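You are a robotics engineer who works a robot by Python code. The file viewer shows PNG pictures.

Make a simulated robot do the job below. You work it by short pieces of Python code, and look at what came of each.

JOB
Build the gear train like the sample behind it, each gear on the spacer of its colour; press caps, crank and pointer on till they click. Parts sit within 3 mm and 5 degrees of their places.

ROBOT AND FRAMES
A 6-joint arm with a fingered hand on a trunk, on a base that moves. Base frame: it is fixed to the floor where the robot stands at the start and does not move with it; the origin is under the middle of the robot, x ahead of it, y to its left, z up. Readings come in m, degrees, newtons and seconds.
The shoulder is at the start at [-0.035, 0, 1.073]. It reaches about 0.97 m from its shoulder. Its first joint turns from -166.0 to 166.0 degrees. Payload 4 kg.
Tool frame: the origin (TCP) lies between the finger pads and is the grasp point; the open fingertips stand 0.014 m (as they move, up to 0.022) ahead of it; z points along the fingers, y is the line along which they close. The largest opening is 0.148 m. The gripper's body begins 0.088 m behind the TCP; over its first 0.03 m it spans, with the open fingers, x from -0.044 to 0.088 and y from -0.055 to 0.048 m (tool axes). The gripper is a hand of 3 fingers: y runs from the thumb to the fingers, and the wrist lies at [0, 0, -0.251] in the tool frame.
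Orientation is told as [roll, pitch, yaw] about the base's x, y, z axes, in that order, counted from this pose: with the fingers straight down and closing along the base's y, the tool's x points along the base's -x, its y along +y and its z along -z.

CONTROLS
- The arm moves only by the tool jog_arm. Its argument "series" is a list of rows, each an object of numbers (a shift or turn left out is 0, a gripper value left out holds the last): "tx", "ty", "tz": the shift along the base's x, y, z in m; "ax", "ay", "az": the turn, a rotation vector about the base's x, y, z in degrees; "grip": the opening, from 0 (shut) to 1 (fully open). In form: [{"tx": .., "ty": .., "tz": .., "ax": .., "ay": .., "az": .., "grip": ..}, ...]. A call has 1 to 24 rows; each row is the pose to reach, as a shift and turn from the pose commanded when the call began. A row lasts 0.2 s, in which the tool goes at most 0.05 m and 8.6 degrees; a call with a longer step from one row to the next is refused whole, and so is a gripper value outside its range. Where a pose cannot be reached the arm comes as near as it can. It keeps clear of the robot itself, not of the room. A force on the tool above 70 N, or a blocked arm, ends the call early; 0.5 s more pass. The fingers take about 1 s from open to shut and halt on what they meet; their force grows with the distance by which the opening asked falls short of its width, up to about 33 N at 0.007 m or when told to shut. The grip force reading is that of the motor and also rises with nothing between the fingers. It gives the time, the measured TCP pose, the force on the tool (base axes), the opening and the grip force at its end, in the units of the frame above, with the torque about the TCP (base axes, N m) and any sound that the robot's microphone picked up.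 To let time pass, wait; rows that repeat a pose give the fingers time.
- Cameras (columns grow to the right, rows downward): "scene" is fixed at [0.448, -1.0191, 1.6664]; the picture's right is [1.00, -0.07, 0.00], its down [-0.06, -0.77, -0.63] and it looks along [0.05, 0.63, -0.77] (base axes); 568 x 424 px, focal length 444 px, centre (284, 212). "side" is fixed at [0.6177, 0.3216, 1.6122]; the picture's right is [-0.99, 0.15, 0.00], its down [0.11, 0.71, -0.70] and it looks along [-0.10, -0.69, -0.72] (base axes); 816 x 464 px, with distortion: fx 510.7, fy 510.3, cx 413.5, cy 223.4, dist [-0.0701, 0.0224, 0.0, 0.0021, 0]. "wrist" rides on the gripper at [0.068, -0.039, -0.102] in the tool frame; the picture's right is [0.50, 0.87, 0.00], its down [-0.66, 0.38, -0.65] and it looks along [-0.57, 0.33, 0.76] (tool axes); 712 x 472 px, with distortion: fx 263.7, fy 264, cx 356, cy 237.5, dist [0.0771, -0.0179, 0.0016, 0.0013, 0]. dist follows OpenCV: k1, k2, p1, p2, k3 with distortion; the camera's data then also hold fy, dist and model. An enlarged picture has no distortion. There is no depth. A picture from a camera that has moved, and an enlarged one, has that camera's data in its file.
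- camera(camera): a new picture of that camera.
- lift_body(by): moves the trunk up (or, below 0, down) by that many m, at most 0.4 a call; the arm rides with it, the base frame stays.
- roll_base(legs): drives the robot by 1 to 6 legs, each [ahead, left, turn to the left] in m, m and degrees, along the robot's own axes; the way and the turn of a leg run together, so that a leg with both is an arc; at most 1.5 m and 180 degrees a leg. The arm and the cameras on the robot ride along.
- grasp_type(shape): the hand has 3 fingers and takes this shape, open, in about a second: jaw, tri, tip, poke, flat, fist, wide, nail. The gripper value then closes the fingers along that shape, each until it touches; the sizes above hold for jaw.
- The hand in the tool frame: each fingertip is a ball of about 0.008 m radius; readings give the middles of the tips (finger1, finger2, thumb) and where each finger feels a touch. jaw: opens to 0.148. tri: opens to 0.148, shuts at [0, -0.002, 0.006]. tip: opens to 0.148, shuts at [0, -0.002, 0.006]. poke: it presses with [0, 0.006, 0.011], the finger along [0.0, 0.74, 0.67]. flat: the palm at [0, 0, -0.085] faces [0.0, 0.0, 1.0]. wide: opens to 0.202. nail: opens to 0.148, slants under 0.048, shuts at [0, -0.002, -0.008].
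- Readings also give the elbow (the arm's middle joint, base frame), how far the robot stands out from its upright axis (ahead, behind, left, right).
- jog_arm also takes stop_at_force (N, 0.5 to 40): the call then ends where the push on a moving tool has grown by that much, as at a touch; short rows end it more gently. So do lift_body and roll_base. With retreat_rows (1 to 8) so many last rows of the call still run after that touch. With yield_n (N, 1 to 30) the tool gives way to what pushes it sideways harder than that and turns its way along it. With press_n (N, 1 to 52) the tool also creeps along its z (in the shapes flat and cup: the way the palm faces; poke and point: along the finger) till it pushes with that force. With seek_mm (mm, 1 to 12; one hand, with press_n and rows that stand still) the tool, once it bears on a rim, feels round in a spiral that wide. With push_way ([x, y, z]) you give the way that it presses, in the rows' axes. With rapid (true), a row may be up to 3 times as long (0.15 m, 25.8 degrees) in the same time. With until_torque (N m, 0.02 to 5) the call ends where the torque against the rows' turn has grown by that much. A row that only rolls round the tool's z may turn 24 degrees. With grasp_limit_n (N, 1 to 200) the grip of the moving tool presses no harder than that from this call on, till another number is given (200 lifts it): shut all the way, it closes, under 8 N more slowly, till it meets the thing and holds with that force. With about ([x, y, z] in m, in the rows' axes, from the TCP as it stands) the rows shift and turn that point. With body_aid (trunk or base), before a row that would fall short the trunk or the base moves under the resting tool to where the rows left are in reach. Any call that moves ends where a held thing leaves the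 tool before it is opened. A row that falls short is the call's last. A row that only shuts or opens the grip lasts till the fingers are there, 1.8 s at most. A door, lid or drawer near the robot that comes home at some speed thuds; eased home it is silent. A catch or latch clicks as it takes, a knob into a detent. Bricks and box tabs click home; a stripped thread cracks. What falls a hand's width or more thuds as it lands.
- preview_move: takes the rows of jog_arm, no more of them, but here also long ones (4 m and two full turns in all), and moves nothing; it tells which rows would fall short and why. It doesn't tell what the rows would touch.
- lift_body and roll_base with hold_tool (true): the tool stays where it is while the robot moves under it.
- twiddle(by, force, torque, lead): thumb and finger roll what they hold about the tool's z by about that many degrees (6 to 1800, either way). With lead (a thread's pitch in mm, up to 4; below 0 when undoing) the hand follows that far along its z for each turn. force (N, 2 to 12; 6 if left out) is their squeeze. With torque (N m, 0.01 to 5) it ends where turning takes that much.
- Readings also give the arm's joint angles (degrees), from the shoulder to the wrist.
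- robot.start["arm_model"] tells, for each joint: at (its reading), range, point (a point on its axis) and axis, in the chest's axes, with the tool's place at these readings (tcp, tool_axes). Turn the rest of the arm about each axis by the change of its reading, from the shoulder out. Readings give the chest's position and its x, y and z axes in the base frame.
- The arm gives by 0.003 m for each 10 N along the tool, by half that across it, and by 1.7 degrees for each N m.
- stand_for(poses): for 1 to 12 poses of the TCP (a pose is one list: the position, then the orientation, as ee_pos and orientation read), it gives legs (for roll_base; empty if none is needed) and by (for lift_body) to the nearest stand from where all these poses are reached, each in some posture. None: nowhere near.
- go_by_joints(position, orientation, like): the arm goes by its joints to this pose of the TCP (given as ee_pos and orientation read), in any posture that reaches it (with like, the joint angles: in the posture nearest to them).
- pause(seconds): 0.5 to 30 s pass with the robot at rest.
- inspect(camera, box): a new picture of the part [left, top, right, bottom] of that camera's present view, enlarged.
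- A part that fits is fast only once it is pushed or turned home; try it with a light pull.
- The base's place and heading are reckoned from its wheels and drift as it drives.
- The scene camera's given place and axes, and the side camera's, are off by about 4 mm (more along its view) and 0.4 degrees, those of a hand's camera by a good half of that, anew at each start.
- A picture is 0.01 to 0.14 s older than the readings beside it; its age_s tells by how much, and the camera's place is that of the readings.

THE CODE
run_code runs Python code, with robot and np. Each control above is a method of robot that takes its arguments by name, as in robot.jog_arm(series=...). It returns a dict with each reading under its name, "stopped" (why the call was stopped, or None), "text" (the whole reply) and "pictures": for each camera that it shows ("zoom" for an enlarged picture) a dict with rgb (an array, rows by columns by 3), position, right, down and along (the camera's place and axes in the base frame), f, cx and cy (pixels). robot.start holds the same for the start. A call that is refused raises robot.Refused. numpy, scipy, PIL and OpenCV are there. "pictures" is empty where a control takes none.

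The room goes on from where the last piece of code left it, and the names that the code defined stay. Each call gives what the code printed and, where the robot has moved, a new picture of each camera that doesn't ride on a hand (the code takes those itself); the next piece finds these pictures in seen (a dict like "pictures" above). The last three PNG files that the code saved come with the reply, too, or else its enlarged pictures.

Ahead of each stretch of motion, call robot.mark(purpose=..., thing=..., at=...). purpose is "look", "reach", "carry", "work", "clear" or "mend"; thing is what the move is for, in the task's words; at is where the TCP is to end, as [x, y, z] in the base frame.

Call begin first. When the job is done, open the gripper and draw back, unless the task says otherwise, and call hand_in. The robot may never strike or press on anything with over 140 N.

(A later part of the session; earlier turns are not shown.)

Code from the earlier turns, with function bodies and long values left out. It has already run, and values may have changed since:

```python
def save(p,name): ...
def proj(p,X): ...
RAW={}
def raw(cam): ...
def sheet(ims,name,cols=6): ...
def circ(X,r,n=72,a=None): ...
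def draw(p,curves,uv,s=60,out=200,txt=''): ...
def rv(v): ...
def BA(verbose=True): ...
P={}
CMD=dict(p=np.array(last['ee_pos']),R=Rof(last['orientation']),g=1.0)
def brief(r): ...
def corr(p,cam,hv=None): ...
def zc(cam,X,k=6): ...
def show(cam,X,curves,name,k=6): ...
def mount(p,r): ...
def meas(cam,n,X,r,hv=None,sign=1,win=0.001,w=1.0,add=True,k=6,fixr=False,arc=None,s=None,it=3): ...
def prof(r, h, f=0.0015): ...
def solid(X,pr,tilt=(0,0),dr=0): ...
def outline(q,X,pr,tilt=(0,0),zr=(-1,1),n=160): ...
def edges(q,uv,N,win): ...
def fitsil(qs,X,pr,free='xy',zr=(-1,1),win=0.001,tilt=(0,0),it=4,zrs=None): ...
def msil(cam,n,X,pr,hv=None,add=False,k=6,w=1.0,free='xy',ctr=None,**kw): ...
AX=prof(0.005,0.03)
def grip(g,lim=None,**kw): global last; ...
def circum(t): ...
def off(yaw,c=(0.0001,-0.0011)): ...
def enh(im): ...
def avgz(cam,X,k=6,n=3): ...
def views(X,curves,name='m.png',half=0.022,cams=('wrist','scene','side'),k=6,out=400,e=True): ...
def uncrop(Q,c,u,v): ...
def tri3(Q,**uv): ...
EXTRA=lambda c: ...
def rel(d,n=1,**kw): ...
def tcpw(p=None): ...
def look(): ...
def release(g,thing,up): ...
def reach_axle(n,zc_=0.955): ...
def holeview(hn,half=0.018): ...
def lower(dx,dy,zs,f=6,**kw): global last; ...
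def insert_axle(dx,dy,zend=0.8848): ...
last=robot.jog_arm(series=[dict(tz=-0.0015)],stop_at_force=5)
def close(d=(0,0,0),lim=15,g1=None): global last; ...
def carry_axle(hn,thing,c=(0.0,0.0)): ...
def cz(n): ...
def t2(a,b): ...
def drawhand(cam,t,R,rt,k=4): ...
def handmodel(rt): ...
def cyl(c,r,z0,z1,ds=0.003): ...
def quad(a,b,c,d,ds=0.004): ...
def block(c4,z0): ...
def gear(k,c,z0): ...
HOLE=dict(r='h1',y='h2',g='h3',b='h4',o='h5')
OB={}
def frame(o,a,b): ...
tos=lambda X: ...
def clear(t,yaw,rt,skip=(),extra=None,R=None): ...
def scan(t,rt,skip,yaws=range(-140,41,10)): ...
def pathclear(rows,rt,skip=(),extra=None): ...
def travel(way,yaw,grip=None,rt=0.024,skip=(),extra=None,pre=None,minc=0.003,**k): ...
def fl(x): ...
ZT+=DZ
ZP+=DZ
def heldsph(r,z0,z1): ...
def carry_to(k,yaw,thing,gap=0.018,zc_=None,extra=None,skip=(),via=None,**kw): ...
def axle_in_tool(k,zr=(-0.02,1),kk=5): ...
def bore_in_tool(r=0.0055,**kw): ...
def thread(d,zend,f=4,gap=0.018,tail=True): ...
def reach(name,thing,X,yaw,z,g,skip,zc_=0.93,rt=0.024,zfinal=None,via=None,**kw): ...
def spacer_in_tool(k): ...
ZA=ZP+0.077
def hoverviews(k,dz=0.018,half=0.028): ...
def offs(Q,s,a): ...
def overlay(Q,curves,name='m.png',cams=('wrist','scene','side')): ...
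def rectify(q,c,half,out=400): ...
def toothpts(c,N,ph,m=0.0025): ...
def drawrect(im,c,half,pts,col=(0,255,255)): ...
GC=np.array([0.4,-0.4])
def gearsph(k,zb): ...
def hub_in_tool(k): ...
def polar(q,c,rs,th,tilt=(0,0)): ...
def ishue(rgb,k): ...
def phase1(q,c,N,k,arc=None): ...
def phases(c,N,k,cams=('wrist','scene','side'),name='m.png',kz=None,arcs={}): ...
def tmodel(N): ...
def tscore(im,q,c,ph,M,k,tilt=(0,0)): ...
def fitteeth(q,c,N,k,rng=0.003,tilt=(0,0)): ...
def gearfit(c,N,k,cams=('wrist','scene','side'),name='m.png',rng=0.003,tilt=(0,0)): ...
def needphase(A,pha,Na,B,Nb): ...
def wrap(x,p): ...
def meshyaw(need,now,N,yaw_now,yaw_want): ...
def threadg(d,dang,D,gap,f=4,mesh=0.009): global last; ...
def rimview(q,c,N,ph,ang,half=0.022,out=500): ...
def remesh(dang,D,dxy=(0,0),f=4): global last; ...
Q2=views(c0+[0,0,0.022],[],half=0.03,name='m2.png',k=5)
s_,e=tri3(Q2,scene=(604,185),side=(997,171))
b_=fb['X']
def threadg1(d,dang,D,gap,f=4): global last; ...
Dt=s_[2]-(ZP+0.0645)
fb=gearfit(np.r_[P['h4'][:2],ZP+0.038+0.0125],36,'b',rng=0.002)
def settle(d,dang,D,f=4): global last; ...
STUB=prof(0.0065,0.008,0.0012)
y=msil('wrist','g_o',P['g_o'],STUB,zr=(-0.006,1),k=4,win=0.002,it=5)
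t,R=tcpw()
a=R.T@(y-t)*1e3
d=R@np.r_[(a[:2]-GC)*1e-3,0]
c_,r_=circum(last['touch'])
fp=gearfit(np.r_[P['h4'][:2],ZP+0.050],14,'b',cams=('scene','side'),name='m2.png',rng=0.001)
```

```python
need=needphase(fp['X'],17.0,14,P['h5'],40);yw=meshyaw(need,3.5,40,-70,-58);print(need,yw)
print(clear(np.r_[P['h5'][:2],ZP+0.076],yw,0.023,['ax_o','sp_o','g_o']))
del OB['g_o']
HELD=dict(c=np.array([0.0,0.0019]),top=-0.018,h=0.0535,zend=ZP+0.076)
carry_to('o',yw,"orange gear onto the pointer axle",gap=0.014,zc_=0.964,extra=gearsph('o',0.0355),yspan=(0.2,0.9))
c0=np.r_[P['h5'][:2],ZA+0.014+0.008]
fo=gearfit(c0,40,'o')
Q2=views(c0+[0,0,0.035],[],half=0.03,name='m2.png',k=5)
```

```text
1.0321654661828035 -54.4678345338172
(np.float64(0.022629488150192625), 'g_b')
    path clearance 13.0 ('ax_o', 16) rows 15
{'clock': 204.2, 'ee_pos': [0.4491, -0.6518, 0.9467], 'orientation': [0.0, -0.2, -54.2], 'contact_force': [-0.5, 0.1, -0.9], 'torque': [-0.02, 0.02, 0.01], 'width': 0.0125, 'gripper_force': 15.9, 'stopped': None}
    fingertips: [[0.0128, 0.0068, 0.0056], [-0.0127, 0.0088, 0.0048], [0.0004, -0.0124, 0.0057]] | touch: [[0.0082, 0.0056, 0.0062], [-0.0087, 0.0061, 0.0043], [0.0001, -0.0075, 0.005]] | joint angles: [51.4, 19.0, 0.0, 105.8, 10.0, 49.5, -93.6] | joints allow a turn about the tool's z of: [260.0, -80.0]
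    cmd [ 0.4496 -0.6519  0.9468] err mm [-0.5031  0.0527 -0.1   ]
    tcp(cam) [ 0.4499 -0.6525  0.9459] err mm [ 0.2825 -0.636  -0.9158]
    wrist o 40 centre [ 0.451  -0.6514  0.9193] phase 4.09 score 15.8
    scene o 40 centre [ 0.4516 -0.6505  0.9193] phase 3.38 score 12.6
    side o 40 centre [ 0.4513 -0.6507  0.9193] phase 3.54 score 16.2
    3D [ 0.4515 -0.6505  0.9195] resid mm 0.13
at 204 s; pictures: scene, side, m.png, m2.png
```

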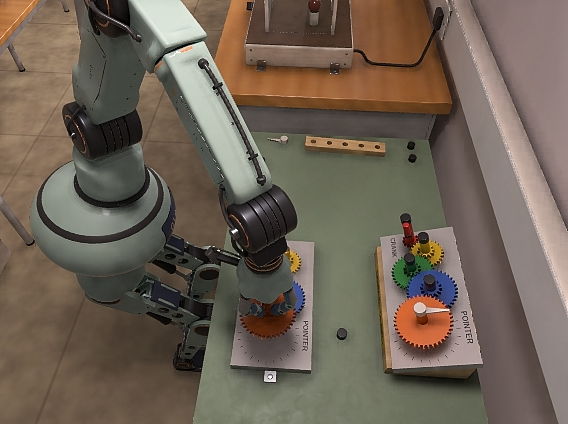

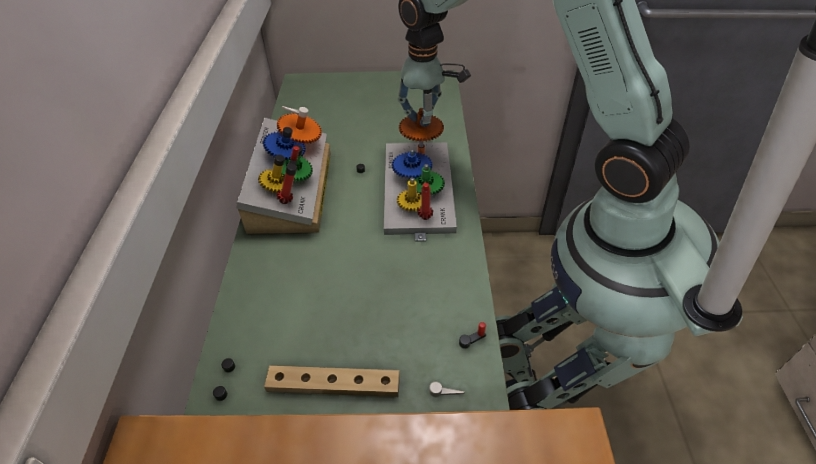

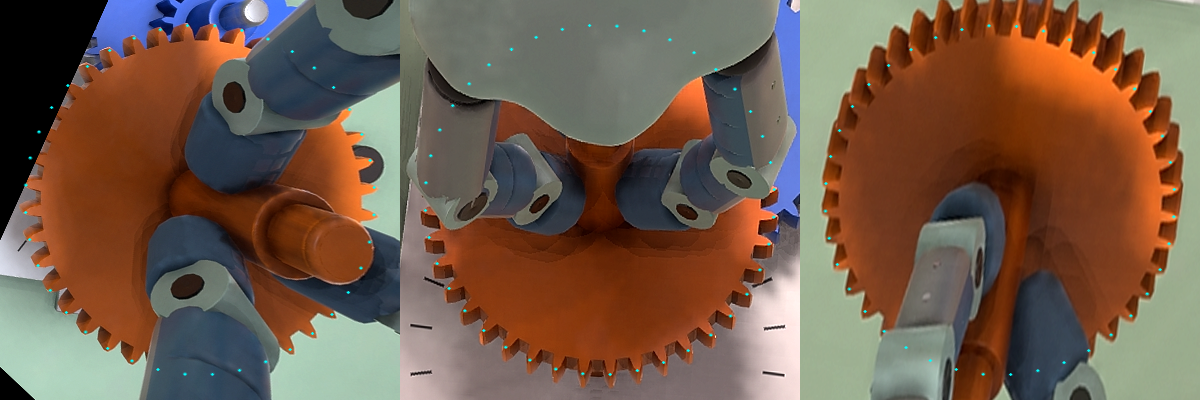

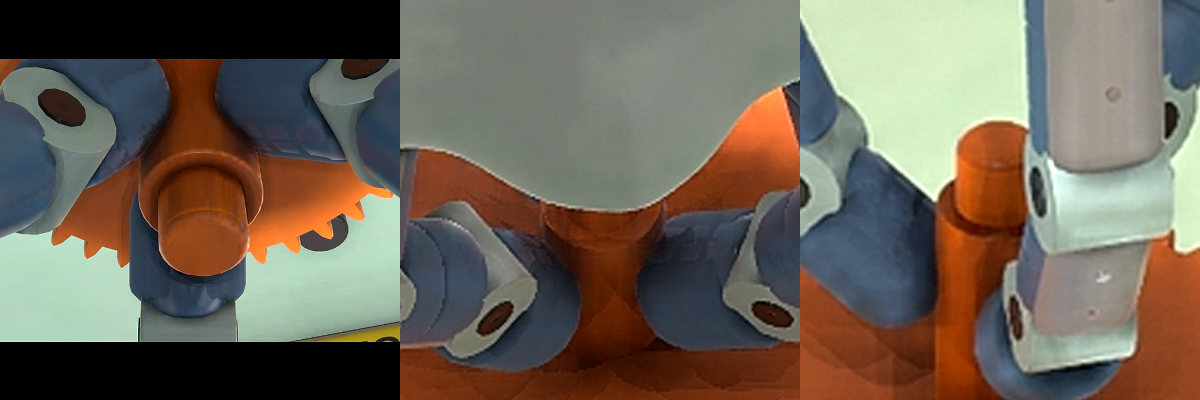

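```python
threadg1([-0.0003,-0.0002],-2.5,0.0385,0.014)
look()
fo=gearfit(np.r_[P['h5'][:2],0.8810],40,'o',rng=0.002)
```

```text
{'clock': 206.3, 'ee_pos': [0.4496, -0.6519, 0.9089], 'orientation': [0.0, -0.1, -56.8], 'contact_force': [-0.1, 0.8, -0.7], 'torque': [-0.02, 0.01, 0.01], 'width': 0.0126, 'gripper_force': 15.7, 'stopped': None}
    fingertips: [[0.0126, 0.0069, 0.0063], [-0.0128, 0.007, 0.0056], [0.0004, -0.0124, 0.0057]] | touch: [[0.008, 0.0051, 0.0063], [-0.0091, 0.0059, 0.0046], [-0.0001, -0.0071, 0.0046]] | joint angles: [50.8, 22.5, 0.0, 107.6, 10.7, 44.2, -91.6] | joints allow a turn about the tool's z of: [260.0, -80.0]
    went down 37.9 of 38.5
    tcp(cam) [ 0.4491 -0.6518  0.9063] err mm [-0.2298  0.219  -2.0487]
    wrist o 40 centre [ 0.4497 -0.6507  0.881 ] phase 8.98 score 9.4
    scene o 40 centre [ 0.4514 -0.6512  0.881 ] phase 8.67 score 10.4
    side o 40 centre [ 0.4512 -0.651   0.881 ] phase 8.84 score 19.8
    3D [ 0.4513 -0.6512  0.881 ] resid mm 0.09
at 206 s; pictures: scene, side, m.png
```

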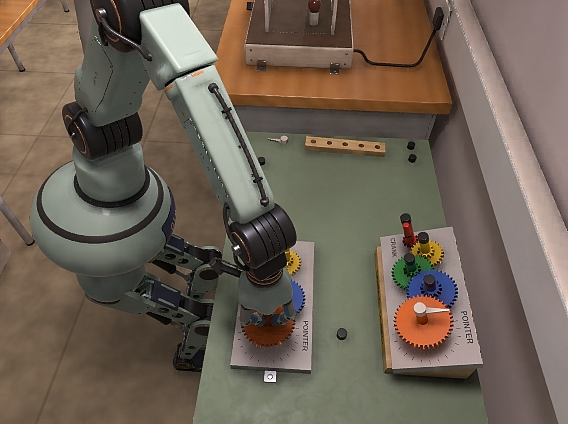

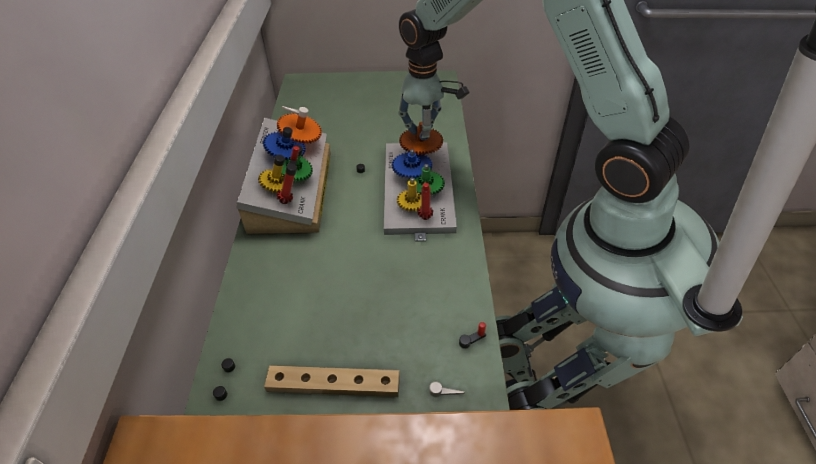

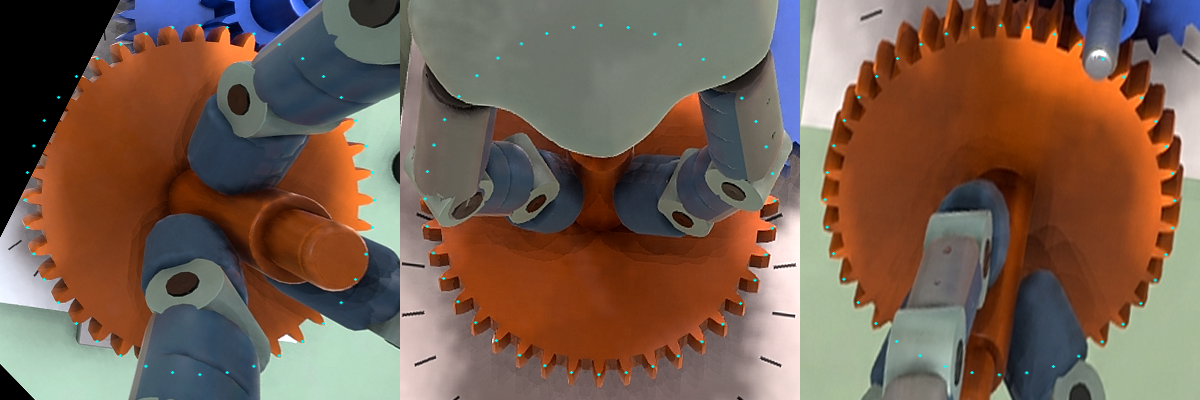

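```python
settle([-0.0001,0.0002],1.2,0.0128)
look()
fo=gearfit(np.r_[P['h5'][:2],0.8686],40,'o',rng=0.002)
```

```text
{'clock': 207.8, 'ee_pos': [0.4492, -0.6515, 0.8964], 'orientation': [-0.1, -0.2, -55.8], 'contact_force': [-0.3, 0.3, -0.4], 'torque': [-0.03, 0.0, 0.0], 'width': 0.0131, 'gripper_force': 15.8, 'stopped': None}
    fingertips: [[0.0126, 0.0069, 0.0063], [-0.0128, 0.007, 0.0056], [0.0004, -0.0124, 0.0057]] | touch: [[0.0076, 0.0047, 0.0056], [-0.009, 0.0062, 0.0053], [0.0004, -0.0074, 0.0054]] | joint angles: [50.6, 23.7, 0.0, 108.0, 11.0, 42.6, -92.8] | joints allow a turn about the tool's z of: [260.0, -80.0]
    went down 11.9 of 12.8
    tcp(cam) [ 0.4498 -0.6523  0.8949] err mm [ 0.6301 -0.4159 -0.576 ]
    wrist o 40 centre [ 0.451  -0.6511  0.8686] phase 0.91 score 14.9
    scene o 40 centre [ 0.4514 -0.6513  0.8686] phase 0.72 score 11.5
    side o 40 centre [ 0.4514 -0.6514  0.8686] phase 0.77 score 17.8
    3D [ 0.4514 -0.6514  0.8687] resid mm 0.03
at 208 s; pictures: scene, side, m.png
```

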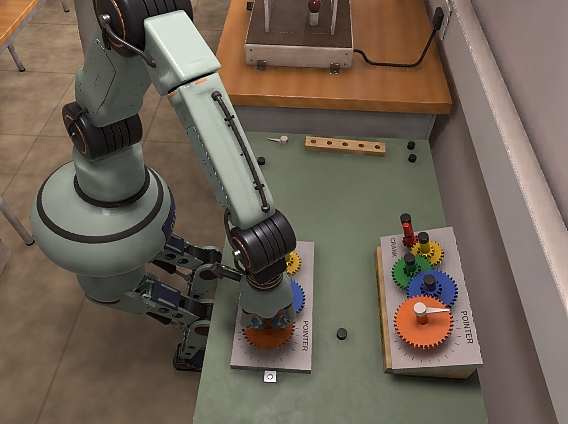

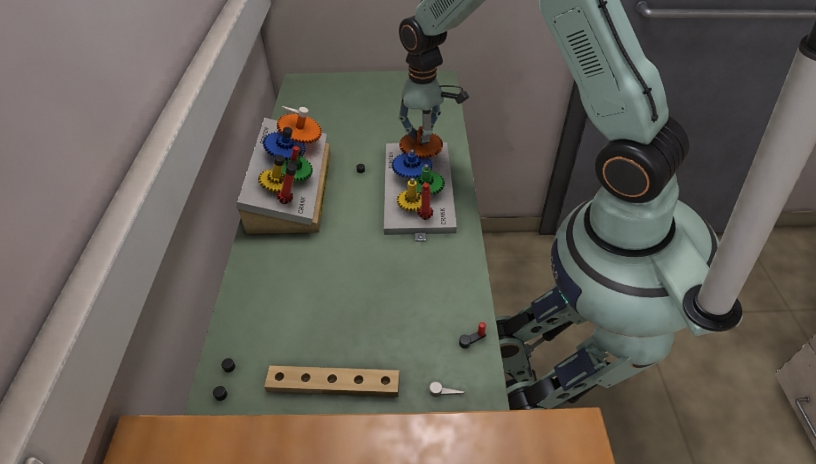

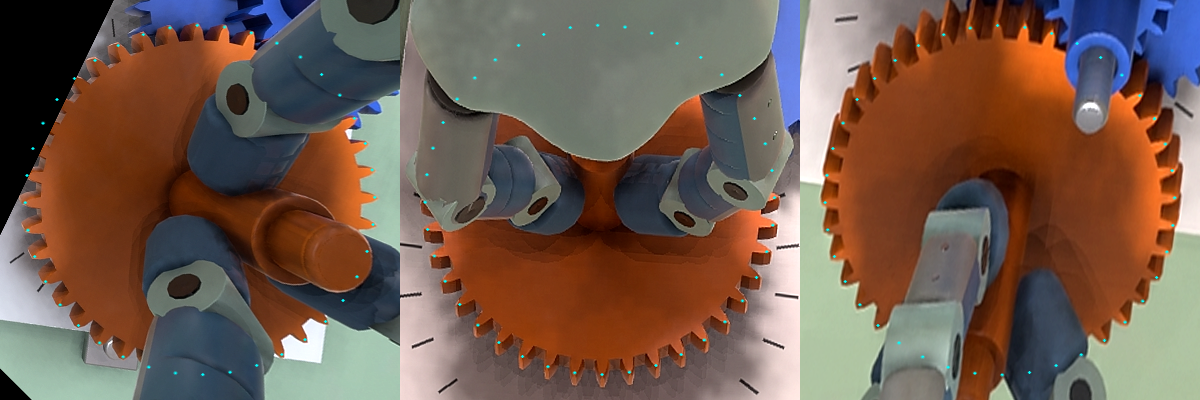

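```python
OB['g_o']=gear('o',P['h5'],ZP+0.04)
print(scan(np.r_[P['cap1'][:2],ZT+0.0145],0.025,['cap1']))
release(0.2,"orange gear",0.05)
reach('cap1',"cap",P['cap1'],-90,ZT+0.020,0.22,['ax_o','sp_o','g_o','cap1','plate'],zc_=0.945,zfinal=ZT+0.0145,rt=0.026)
CAP=prof(0.010,0.014,0.0012)
IMS=[];y=msil('wrist','cap1',P['cap1'],CAP,k=5,win=0.002,it=5,free='xyr');t,R=tcpw();a=R.T@(y-t)*1e3;print('in tool',a);sheet(IMS,'m2.png')
Q=views(P['h3']+[0.01,-0.02,0.05],[circ(np.r_[P[HOLE[k]][:2],ZA-0.001],0.005,12) for k in 'ygb'],half=0.13,cams=('scene','side'),k=3,out=600,e=False)
```

```text
-140:21 -130:17 -120:14 -110:12 -100:11 -90:12 -80:13 -70:16 -60:19 -50:24 -40:24 -30:24 -20:21 -10:17 0:14 10:12 20:11 30:12 40:13
{'clock': 208.8, 'ee_pos': [0.4491, -0.6514, 0.8964], 'orientation': [-0.1, -0.2, -55.8], 'contact_force': [-0.4, 0.6, 0.6], 'torque': [0.02, 0.04, -0.04], 'width': 0.0306, 'gripper_force': 0.0, 'stopped': None}
    mean force: [0.13, -0.22, 0.41] | fingertips: [[0.0209, 0.0122, 0.0064], [-0.0198, 0.0121, 0.0061], [0.0003, -0.0228, 0.0056]] | joint angles: [50.6, 23.7, 0.0, 108.0, 11.0, 42.5, -92.8] | joints allow a turn about the tool's z of: [260.0, -80.0]
    path clearance 23.4 ('g_b', 0) rows 10
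{'clock': 211.3, 'ee_pos': [0.5994, -0.6562, 0.8208], 'orientation': [0.0, 0.1, -90.0], 'contact_force': [0.9, 0.1, 0.8], 'torque': [0.0, 0.01, -0.01], 'width': 0.0324, 'gripper_force': 0.0, 'stopped': None}
    fingertips: [[0.0207, 0.012, 0.0055], [-0.0205, 0.0111, 0.0055], [-0.0006, -0.0239, 0.0057]] | joint angles: [38.6, 43.2, 0.0, 82.4, 8.3, 47.1, -44.1] | joints allow a turn about the tool's z of: [210.0, -120.0]
    cmd [ 0.6005 -0.6555  0.8203] err mm [-1.0923 -0.7058  0.5   ]
    tcp(cam) [ 0.6005 -0.6564  0.8199] err mm [-0.0351 -0.9557 -0.3718]
wrist cap1 [ 0.6003 -0.6563  0.8143] d mm [ 0.2175 -1.17    0.    ] tilt [0. 0.] dr 0.4 res 0.028
in tool [ 0.1894 -0.1448  5.6586]
at 211 s; pictures: scene, side, m2.png, m.png
```

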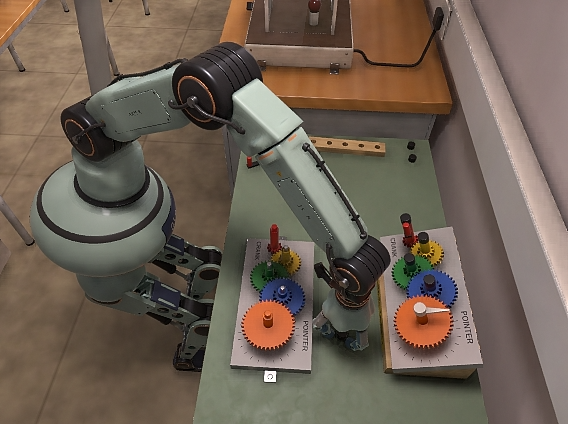

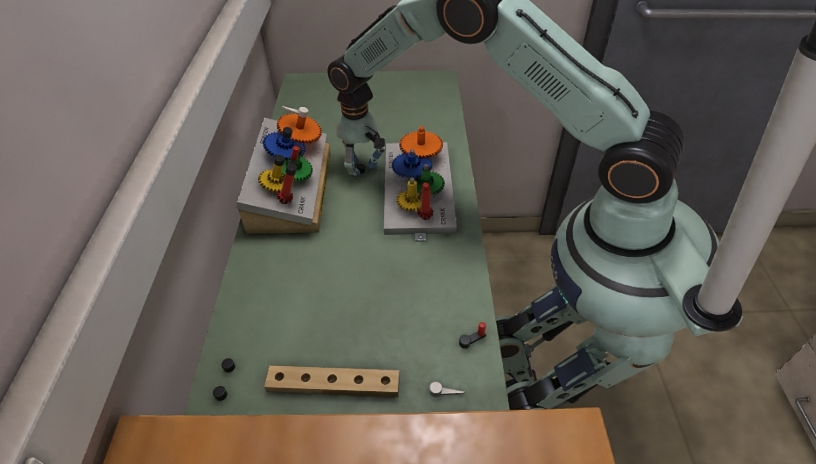

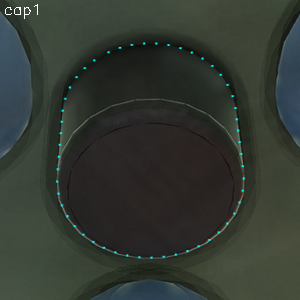

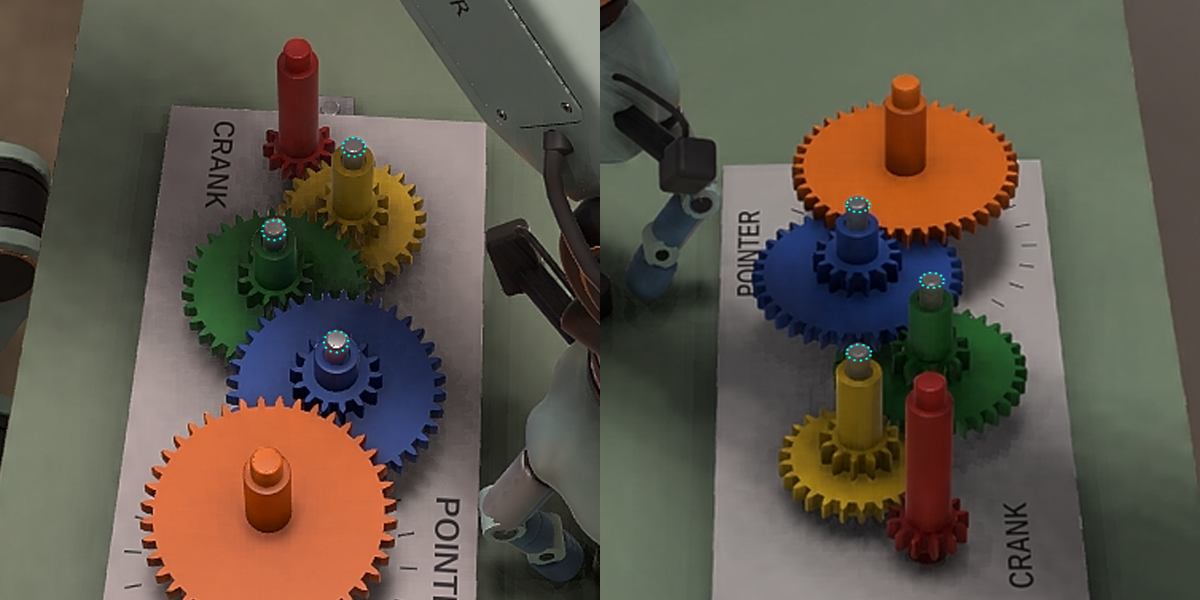

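```python
CAP=prof(0.0105,0.014,0.0012)
def topfit(X,pr,zr,name,cams=('scene','side'),free='xyz',win=0.0008):
    qs=[avgz(c,X)[1] for c in cams]
    Y,par,e,C=fitsil(qs,np.array(X),pr,free=free,zr=zr,win=win,it=4)
    print(name,Y,'d mm',(Y-X)*1e3,'tilt',np.degrees([par['a'],par['b']]),'res',round(e,3))
    for q,c in zip(qs,C):
        sc=q['f']/((Y-q['position'])@q['along']);IMS.append(draw(q,[c[::3]],proj(q,Y-[0,0,0.004]),s=0.017*sc,out=240,txt=name))
    return Y
IMS=[];TOP={}
for k in 'ygb': TOP[k]=topfit(np.r_[P[HOLE[k]][:2],ZA],AX,(-0.008,1),k)
for k in 'ro': TOP[k]=topfit(np.r_[P[HOLE[k]][:2],ZP+0.0935],STUB,(-0.007,1),k)
sheet(IMS,'m.png',4)
d=R@np.r_[(a[:2]-GC)*1e-3,0]
lower(d[0],d[1],[0.002,0.004,0.0052],f=2)
close(lim=20);c_,r_=circum(last['touch']);print(c_,r_);look()
Q=views(P['cap1']+[0,0,-0.005],[circ(P['cap1'],0.0105,24)],half=0.025,name='m2.png')
```

```text
y [ 0.4975 -0.4943  0.8975] d mm [0.0712 0.0325 0.1839] tilt [0. 0.] res 0.027
g [ 0.4601 -0.5342  0.8977] d mm [0.2368 0.8369 0.4214] tilt [0. 0.] res 0.026
b [ 0.483  -0.5907  0.8976] d mm [0.3611 0.1151 0.2713] tilt [0. 0.] res 0.031
r [ 0.4754 -0.452   0.9141] d mm [-0.1427 -0.2554  0.3207] tilt [0. 0.] res 0.037
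o [ 0.4513 -0.6514  0.9144] d mm [ 0.147  -0.6039  0.5571] tilt [0. 0.] res 0.053
{'clock': 212.1, 'ee_pos': [0.6012, -0.6565, 0.8158], 'orientation': [0.1, 0.0, -89.9], 'contact_force': [0.7, 0.0, 0.3], 'torque': [0.01, -0.03, 0.02], 'width': 0.0324, 'gripper_force': 0.0, 'stopped': None}
    fingertips: [[0.0207, 0.012, 0.0055], [-0.0205, 0.0111, 0.0055], [-0.0006, -0.0239, 0.0057]] | joint angles: [38.5, 43.6, 0.0, 82.4, 8.3, 46.5, -44.2] | joints allow a turn about the tool's z of: [210.0, -120.0]
{'clock': 213.5, 'ee_pos': [0.6012, -0.6562, 0.8153], 'orientation': [0.1, 0.0, -89.9], 'contact_force': [-0.7, 0.3, 0.1], 'torque': [-0.02, -0.01, -0.02], 'width': 0.0181, 'gripper_force': 20.4, 'stopped': None}
    mean force: [-0.09, 0.17, 0.2] | fingertips: [[0.0118, 0.0073, 0.0051], [-0.0143, 0.0085, 0.005], [0.0, -0.0139, 0.0047]] | touch: [[0.0079, 0.0052, 0.0048], [-0.0096, 0.0047, 0.0053], [0.0004, -0.0088, 0.005]] | joint angles: [38.5, 43.7, 0.0, 82.5, 8.3, 46.4, -44.2] | joints allow a turn about the tool's z of: [210.0, -120.0]
[-0.0007  0.0008] 0.009681674656605292
    tcp(cam) [ 0.6004 -0.6562  0.8152] err mm [-0.3158 -0.4715  0.0966]
at 214 s; pictures: scene, side, m.png, m2.png
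```

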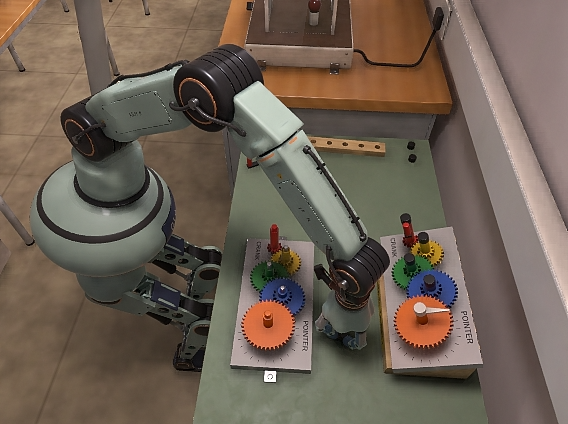

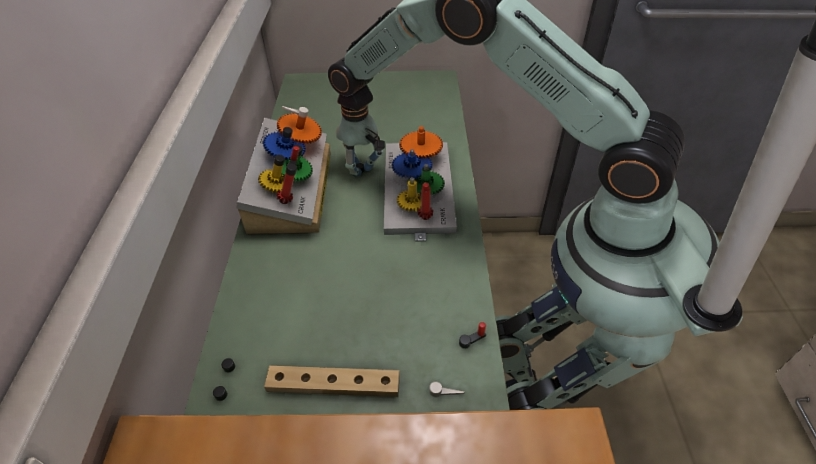

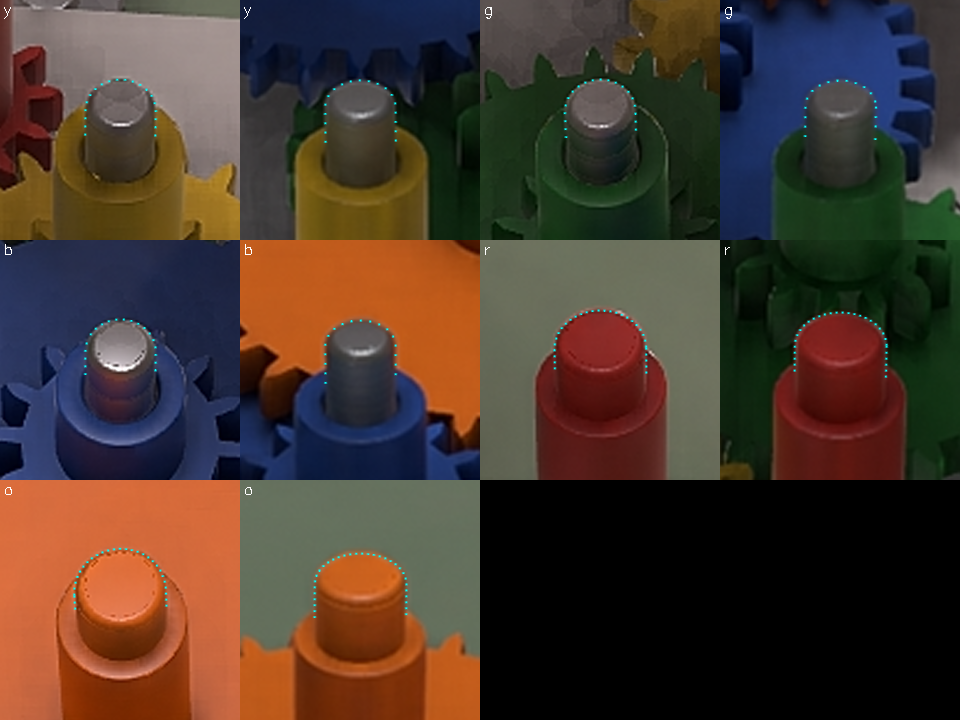

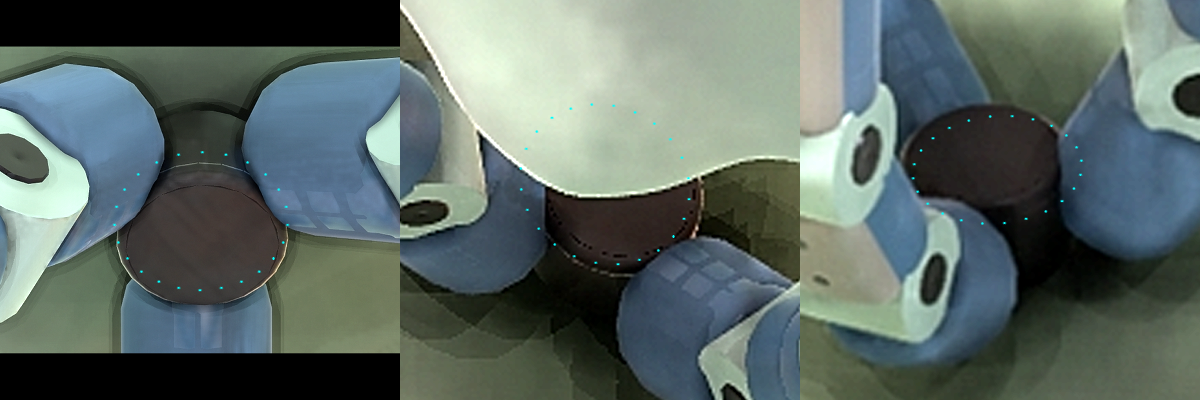

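```python
del OB['cap1']
for k in 'ygb': P[HOLE[k]+'_0']=P[HOLE[k]].copy()
def carry_cap(k,yaw,thing,gap=0.010,zc_=None,extra=None,via=None,**kw):
    zb=HELD['top']+HELD['h'];t=np.r_[(TOP[k]-off(yaw,HELD['c']))[:2],TOP[k][2]+gap+zb]
    robot.mark(purpose="carry",thing=thing,at=fl(np.r_[t[:2],TOP[k][2]+0.002]))
    z=zc_ or t[2]+0.014;fr=(via[-1][:2] if via else CMD['p'][:2])
    way=[np.r_[CMD['p'][:2],z]]+(via or [])+[np.r_[t[:2]+(fr-t[:2])/np.linalg.norm(fr-t[:2])*0.01,z],t]
    k_=dict(blend=0.03,step=0.04);k_.update(kw)
    travel(way,yaw,rt=0.015,extra=extra if extra is not None else heldsph(0.0105,HELD['top'],zb),pre=[dict(tz=0.003),dict(tz=0.008)],**k_)
    return look()
HELD=dict(c=np.array([-0.0007,0.0008]),top=0.0,h=0.014)
carry_cap('b',-92,"cap onto the blue gear's axle")
Q=views(TOP['b']+[0,0,0.014],[circ(TOP['b']-[0,0,0.001],0.005,12)],half=0.025)
```

```text
path clearance 9.6 ('ax_b', 10) rows 9
{'clock': 216.1, 'ee_pos': [0.482, -0.5898, 0.9217], 'orientation': [-0.1, -0.1, -92.0], 'contact_force': [0.3, 0.2, -0.4], 'torque': [0.02, -0.05, -0.03], 'width': 0.0181, 'gripper_force': 20.2, 'stopped': None}
    fingertips: [[0.0118, 0.0073, 0.0051], [-0.0143, 0.0085, 0.005], [0.0, -0.0139, 0.0047]] | touch: [[0.0078, 0.0051, 0.0058], [-0.01, 0.0052, 0.0056], [0.0001, -0.0093, 0.0051]] | joint angles: [42.7, 17.7, 0.0, 111.3, 9.3, 44.2, -47.3] | joints allow a turn about the tool's z of: [220.0, -120.0]
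    cmd [ 0.4823 -0.5899  0.9216] err mm [-0.257   0.1442  0.1287]
    tcp(cam) [ 0.482  -0.5906  0.9208] err mm [-0.2617 -0.6432 -0.8198]
at 216 s; pictures: scene, side, m.png
```

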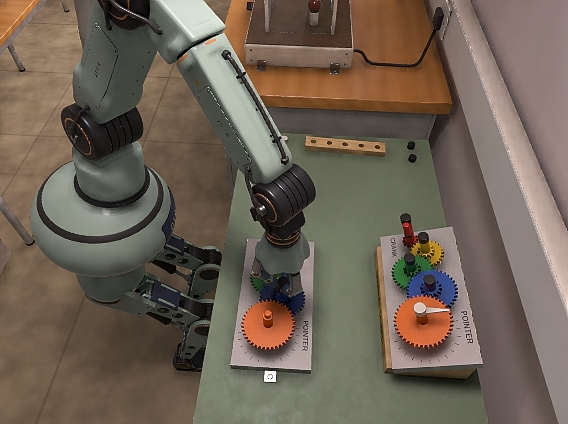

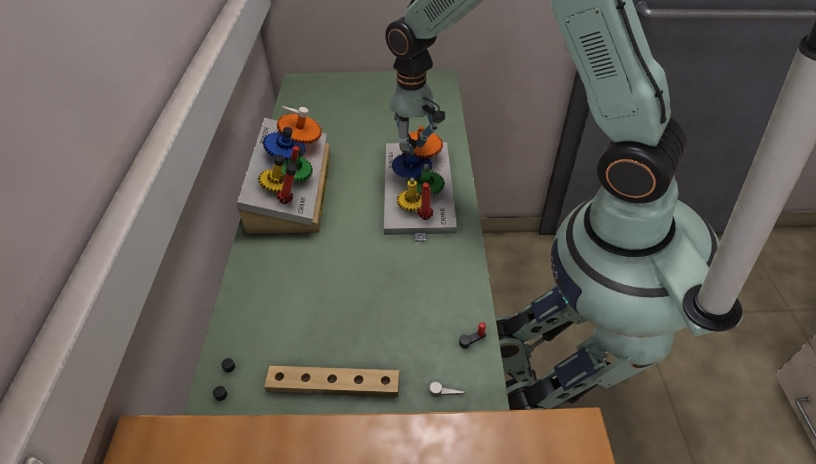

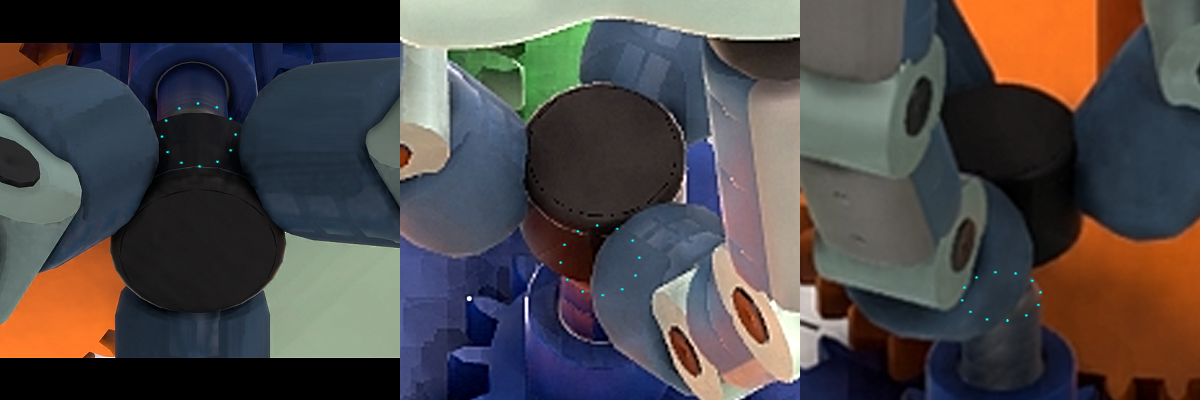

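```python
s_,e=tri3(Q,scene=(605,153),side=(994,130));print(s_,e)
Y,par,e,C=fitsil([Q['scene'][1],Q['side'][1]],s_,CAP,free='xyzab',win=0.0006);print(Y,np.degrees([par['a'],par['b']]),e,(TOP['b']-Y)*1e3)
overlay(Q,[solid(Y,[(0.0105,-0.001),(0.0105,-0.014)],(par['a'],par['b']))[0][::4]])
```

```text
[ 0.4837 -0.5904  0.9227] [np.float64(7.131371715195686e-05), np.float64(7.131371715188379e-05)]
[ 0.4836 -0.5902  0.9224] [-1.9417  1.7654] 0.10417260337188916 [ -0.5859  -0.4457 -24.8716]
at 216 s; pictures: m.png
```

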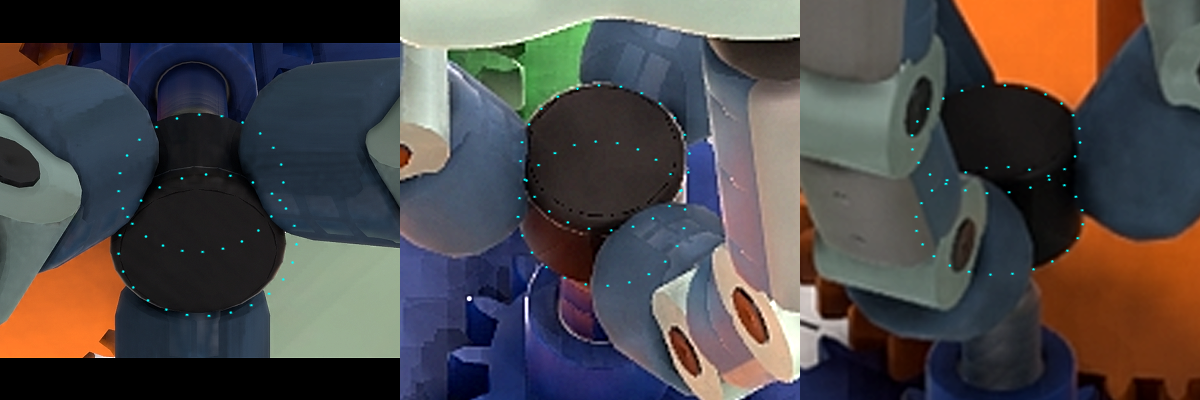

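```python
robot.mark(purpose="work",thing="cap on the blue gear's axle",at=fl(np.r_[CMD['p'][:2],0.8985]))
z0=CMD['p'][2]
lower(-0.0004,-0.0002,[0.005,0.009,0.012,0.015,0.018,0.020,0.022,0.024,0.026],f=15)
print(last['text']);look()
Q=views(TOP['b']+[0,0,-0.004],[circ(np.r_[TOP['b'][:2],ZP+0.078],0.0105,24)],half=0.025)
```

```text
{'clock': 218.2, 'ee_pos': [0.4815, -0.59, 0.8991], 'orientation': [0.0, -0.1, -92.1], 'contact_force': [0.4, -0.2, 11.5], 'torque': [0.02, -0.01, -0.02], 'width': 0.0185, 'gripper_force': 19.8, 'stopped': None}
    fingertips: [[0.0131, 0.0072, 0.0059], [-0.0145, 0.0081, 0.004], [0.0, -0.0139, 0.0047]] | touch: [[0.0091, 0.0044, 0.0051], [-0.0097, 0.0056, 0.0039], [-0.0001, -0.0098, 0.0043]] | joint angles: [42.4, 20.1, 0.0, 112.1, 9.9, 40.9, -47.8] | joints allow a turn about the tool's z of: [220.0, -120.0] | heard: snap
clock: 218.2
ee_pos: [0.4815, -0.59, 0.8991]
orientation: [0.0, -0.1, -92.1]
contact_force: [0.4, -0.2, 11.5]
torque: [0.02, -0.01, -0.02]
width: 0.0185
gripper_force: 19.8
shape: jaw
fingertips: [[0.0131, 0.0072, 0.0059], [-0.0145, 0.0081, 0.004], [0.0, -0.0139, 0.0047]]
touch: [[0.0091, 0.0044, 0.0051], [-0.0097, 0.0056, 0.0039], [-0.0001, -0.0098, 0.0043]]
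joint angles: [42.4, 20.1, 0.0, 112.1, 9.9, 40.9, -47.8]
elbow: [0.3104, -0.4017, 1.3849]
joints allow a turn about the tool's z of: [220.0, -120.0]
trunk travel left (down, up): [-0.225, 0.092]
robot x, y, heading: [0.1702, -0.2862, -0.3]
stands out: [0.371, 0.303, 0.361, 0.361]
chest position: [0.1066, -0.2862, 1.0772]
chest axes: [[0.9857, -0.0053, -0.1682], [0.0054, 1.0, -0.0004], [0.1682, -0.0006, 0.9858]]
heard: snap
    tcp(cam) [ 0.4817 -0.5913  0.8981] err mm [-0.1242 -1.1244  2.5366]
at 218 s; pictures: scene, side, m.png
```

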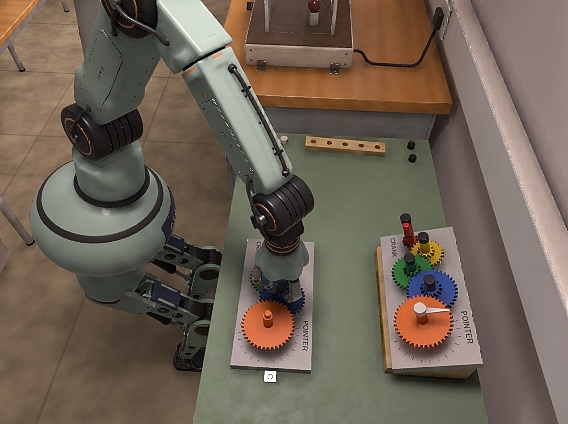

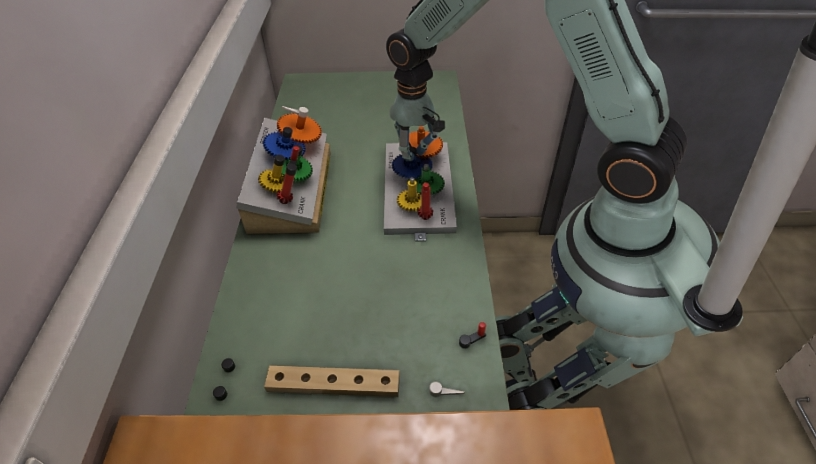

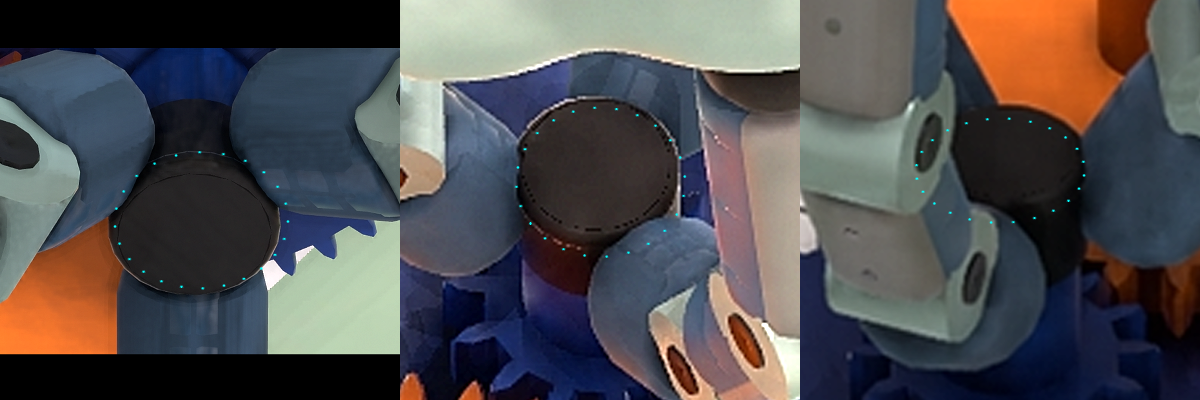

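```python
OB['cap_b']=cyl(TOP['b'],0.0105,ZP+0.065,ZP+0.080)
# far caps measured by the fixed cameras
IMS=[]
for n in('cap2','cap3'): P[n]=topfit(P[n],CAP,(-1,1),n,win=0.0025);OB[n]=cyl(P[n],0.0105,ZT,ZT+0.014)
sheet(IMS,'m2.png',4)
print(scan(np.r_[P['cap2'][:2],ZT+0.0145],0.025,['cap2','cap3']));print(scan(np.r_[P['cap3'][:2],ZT+0.0145],0.025,['cap3']))
release(0.22,"cap",0.05)
LEG=np.array([0.071,-0.015,0])
t=np.r_[P['cap3'][:2]-LEG[:2],0.885]
robot.mark(purpose="reach",thing="cap",at=fl(np.r_[P['cap3'][:2],ZT+0.0145]))
travel([np.r_[CMD['p'][:2],0.945],[0.62,-0.38,0.94],t],-65,rt=0.026,skip=['cap_b','ax_b','g_b'],pre=[dict(tz=0.005)],blend=0.04,yspan=(0.2,0.9),step=0.045)
look()
IMS=[];cb=topfit(np.r_[TOP['b'][:2],ZP+0.080],CAP,(-0.008,1),'cap_b',free='xyzab');print((cb[2]-ZP)*1e3);sheet(IMS,'m.png')
```

```text
cap2 [ 0.8857 -0.109   0.8144] d mm [ 2.2061 -0.4934  0.1208] tilt [0. 0.] res 0.054
cap3 [ 0.8761 -0.1604  0.8144] d mm [ 2.0879 -0.9139  0.0674] tilt [0. 0.] res 0.057
-140:13 -130:13 -120:13 -110:13 -100:13 -90:14 -80:18 -70:17 -60:17 -50:19 -40:23 -30:28 -20:34 -10:37 0:34 10:29 20:25 30:21 40:18
-140:20 -130:25 -120:19 -110:14 -100:8 -90:3 -80:0 -70:-1 -60:0 -50:4 -40:9 -30:15 -20:20 -10:25 0:19 10:14 20:8 30:3 40:0
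{'clock': 220.1, 'ee_pos': [0.4816, -0.5887, 0.8994], 'orientation': [-0.1, 0.0, -92.1], 'contact_force': [0.3, -0.5, 0.2], 'torque': [0.0, 0.01, -0.02], 'width': 0.0335, 'gripper_force': 0.0, 'stopped': None}
    mean force: [0.15, -0.04, 0.97] | fingertips: [[0.021, 0.012, 0.006], [-0.0209, 0.0117, 0.0056], [-0.0005, -0.0239, 0.0062]] | joint angles: [42.4, 20.0, 0.0, 112.1, 9.8, 41.2, -47.7] | joints allow a turn about the tool's z of: [220.0, -120.0]
    path clearance 13.9 ('g_o', 0) rows 16
{'clock': 223.9, 'ee_pos': [0.805, -0.1442, 0.8844], 'orientation': [0.1, 0.2, -65.2], 'contact_force': [0.7, -0.4, -0.3], 'torque': [0.0, 0.0, -0.01], 'width': 0.0332, 'gripper_force': 0.1, 'stopped': None}
    fingertips: [[0.021, 0.012, 0.006], [-0.0209, 0.0117, 0.0056], [-0.0005, -0.0239, 0.0062]] | joint angles: [-12.7, 51.6, 0.0, 49.3, -2.2, 69.7, -11.8] | joints allow a turn about the tool's z of: [180.0, -160.0]
    cmd [ 0.8051 -0.1454  0.885 ] err mm [-0.0879  1.2139 -0.6   ]
    tcp(cam) [ 0.8052 -0.1448  0.885 ] err mm [ 0.0924  0.6438 -0.0201]
cap_b [ 0.4834 -0.5843  0.8902] d mm [  0.337    6.3779 -10.0723] tilt [-1.674   1.0354] res 0.025
69.92769669903554
at 224 s; pictures: scene, side, m2.png, m.png
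```

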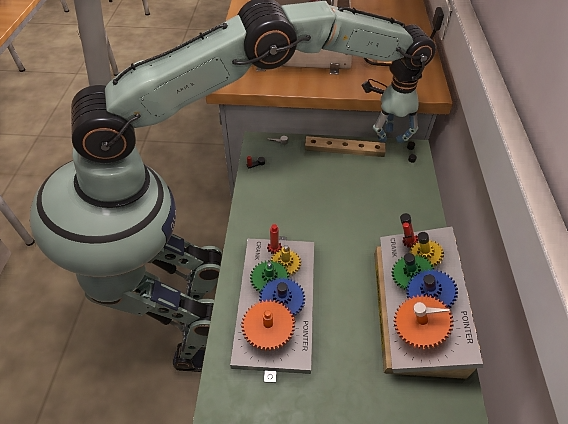

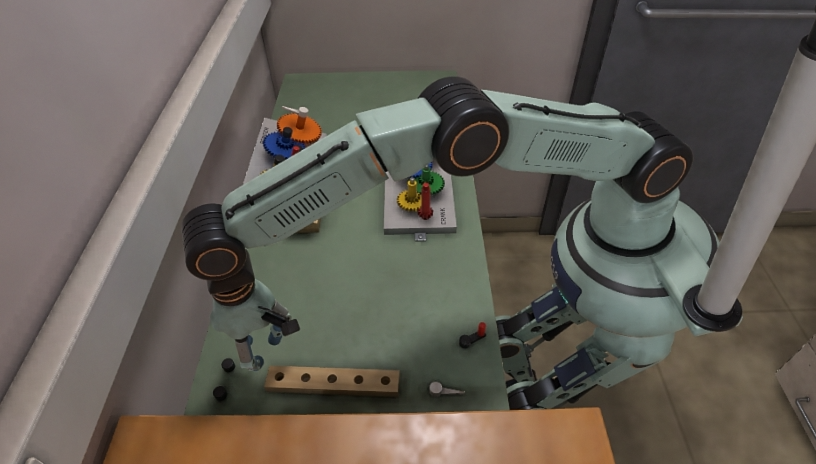

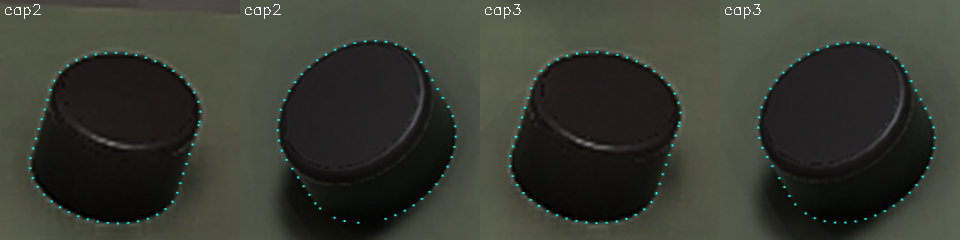

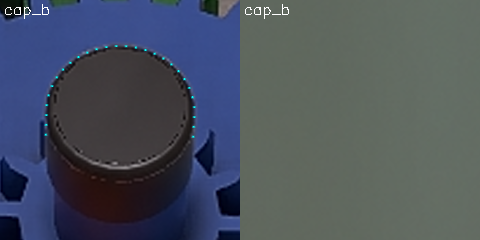

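```python
before=last
last=robot.roll_base(legs=[[0.071,-0.015,0]]);print(last['text'])
raw('wrist');raw('scene');raw('side');t,R=tcpw();print(t)
IMS=[]
for n in('cap2','cap3'): msil('wrist',n,P[n],CAP,k=5,win=0.004,it=6)
sheet(IMS,'m.png');save(RAW['wrist'],'w.png')
```

```text
clock: 225.2
ee_pos: [0.8759, -0.1624, 0.8861]
orientation: [0.1, 0.3, -65.2]
contact_force: [-0.5, 0.5, -0.6]
torque: [0.03, 0.01, -0.01]
width: 0.0332
gripper_force: 0.1
shape: jaw
fingertips: [[0.021, 0.012, 0.006], [-0.0209, 0.0117, 0.0056], [-0.0005, -0.0239, 0.0062]]
joint angles: [-12.6, 51.5, 0.0, 49.4, -2.1, 69.6, -11.9]
elbow: [0.5473, -0.2339, 1.2191]
trunk travel left (down, up): [-0.225, 0.092]
robot x, y, heading: [0.2432, -0.3006, -0.3]
stands out: [0.692, 0.302, 0.36, 0.26]
chest position: [0.1776, -0.3034, 1.0777]
chest axes: [[0.9855, -0.0061, -0.1693], [0.0062, 1.0, 0.0], [0.1693, -0.0011, 0.9856]]
[ 0.876  -0.1615  0.8843]
wrist cap2 [ 0.8862 -0.1105  0.8144] d mm [ 0.5366 -1.4786  0.    ] tilt [0. 0.] dr 0.0 res 0.019
wrist cap3 [ 0.8763 -0.1616  0.8144] d mm [ 0.189  -1.1808  0.    ] tilt [0. 0.] dr 0.0 res 0.043
at 225 s; pictures: scene, side, m.png, w.png
```

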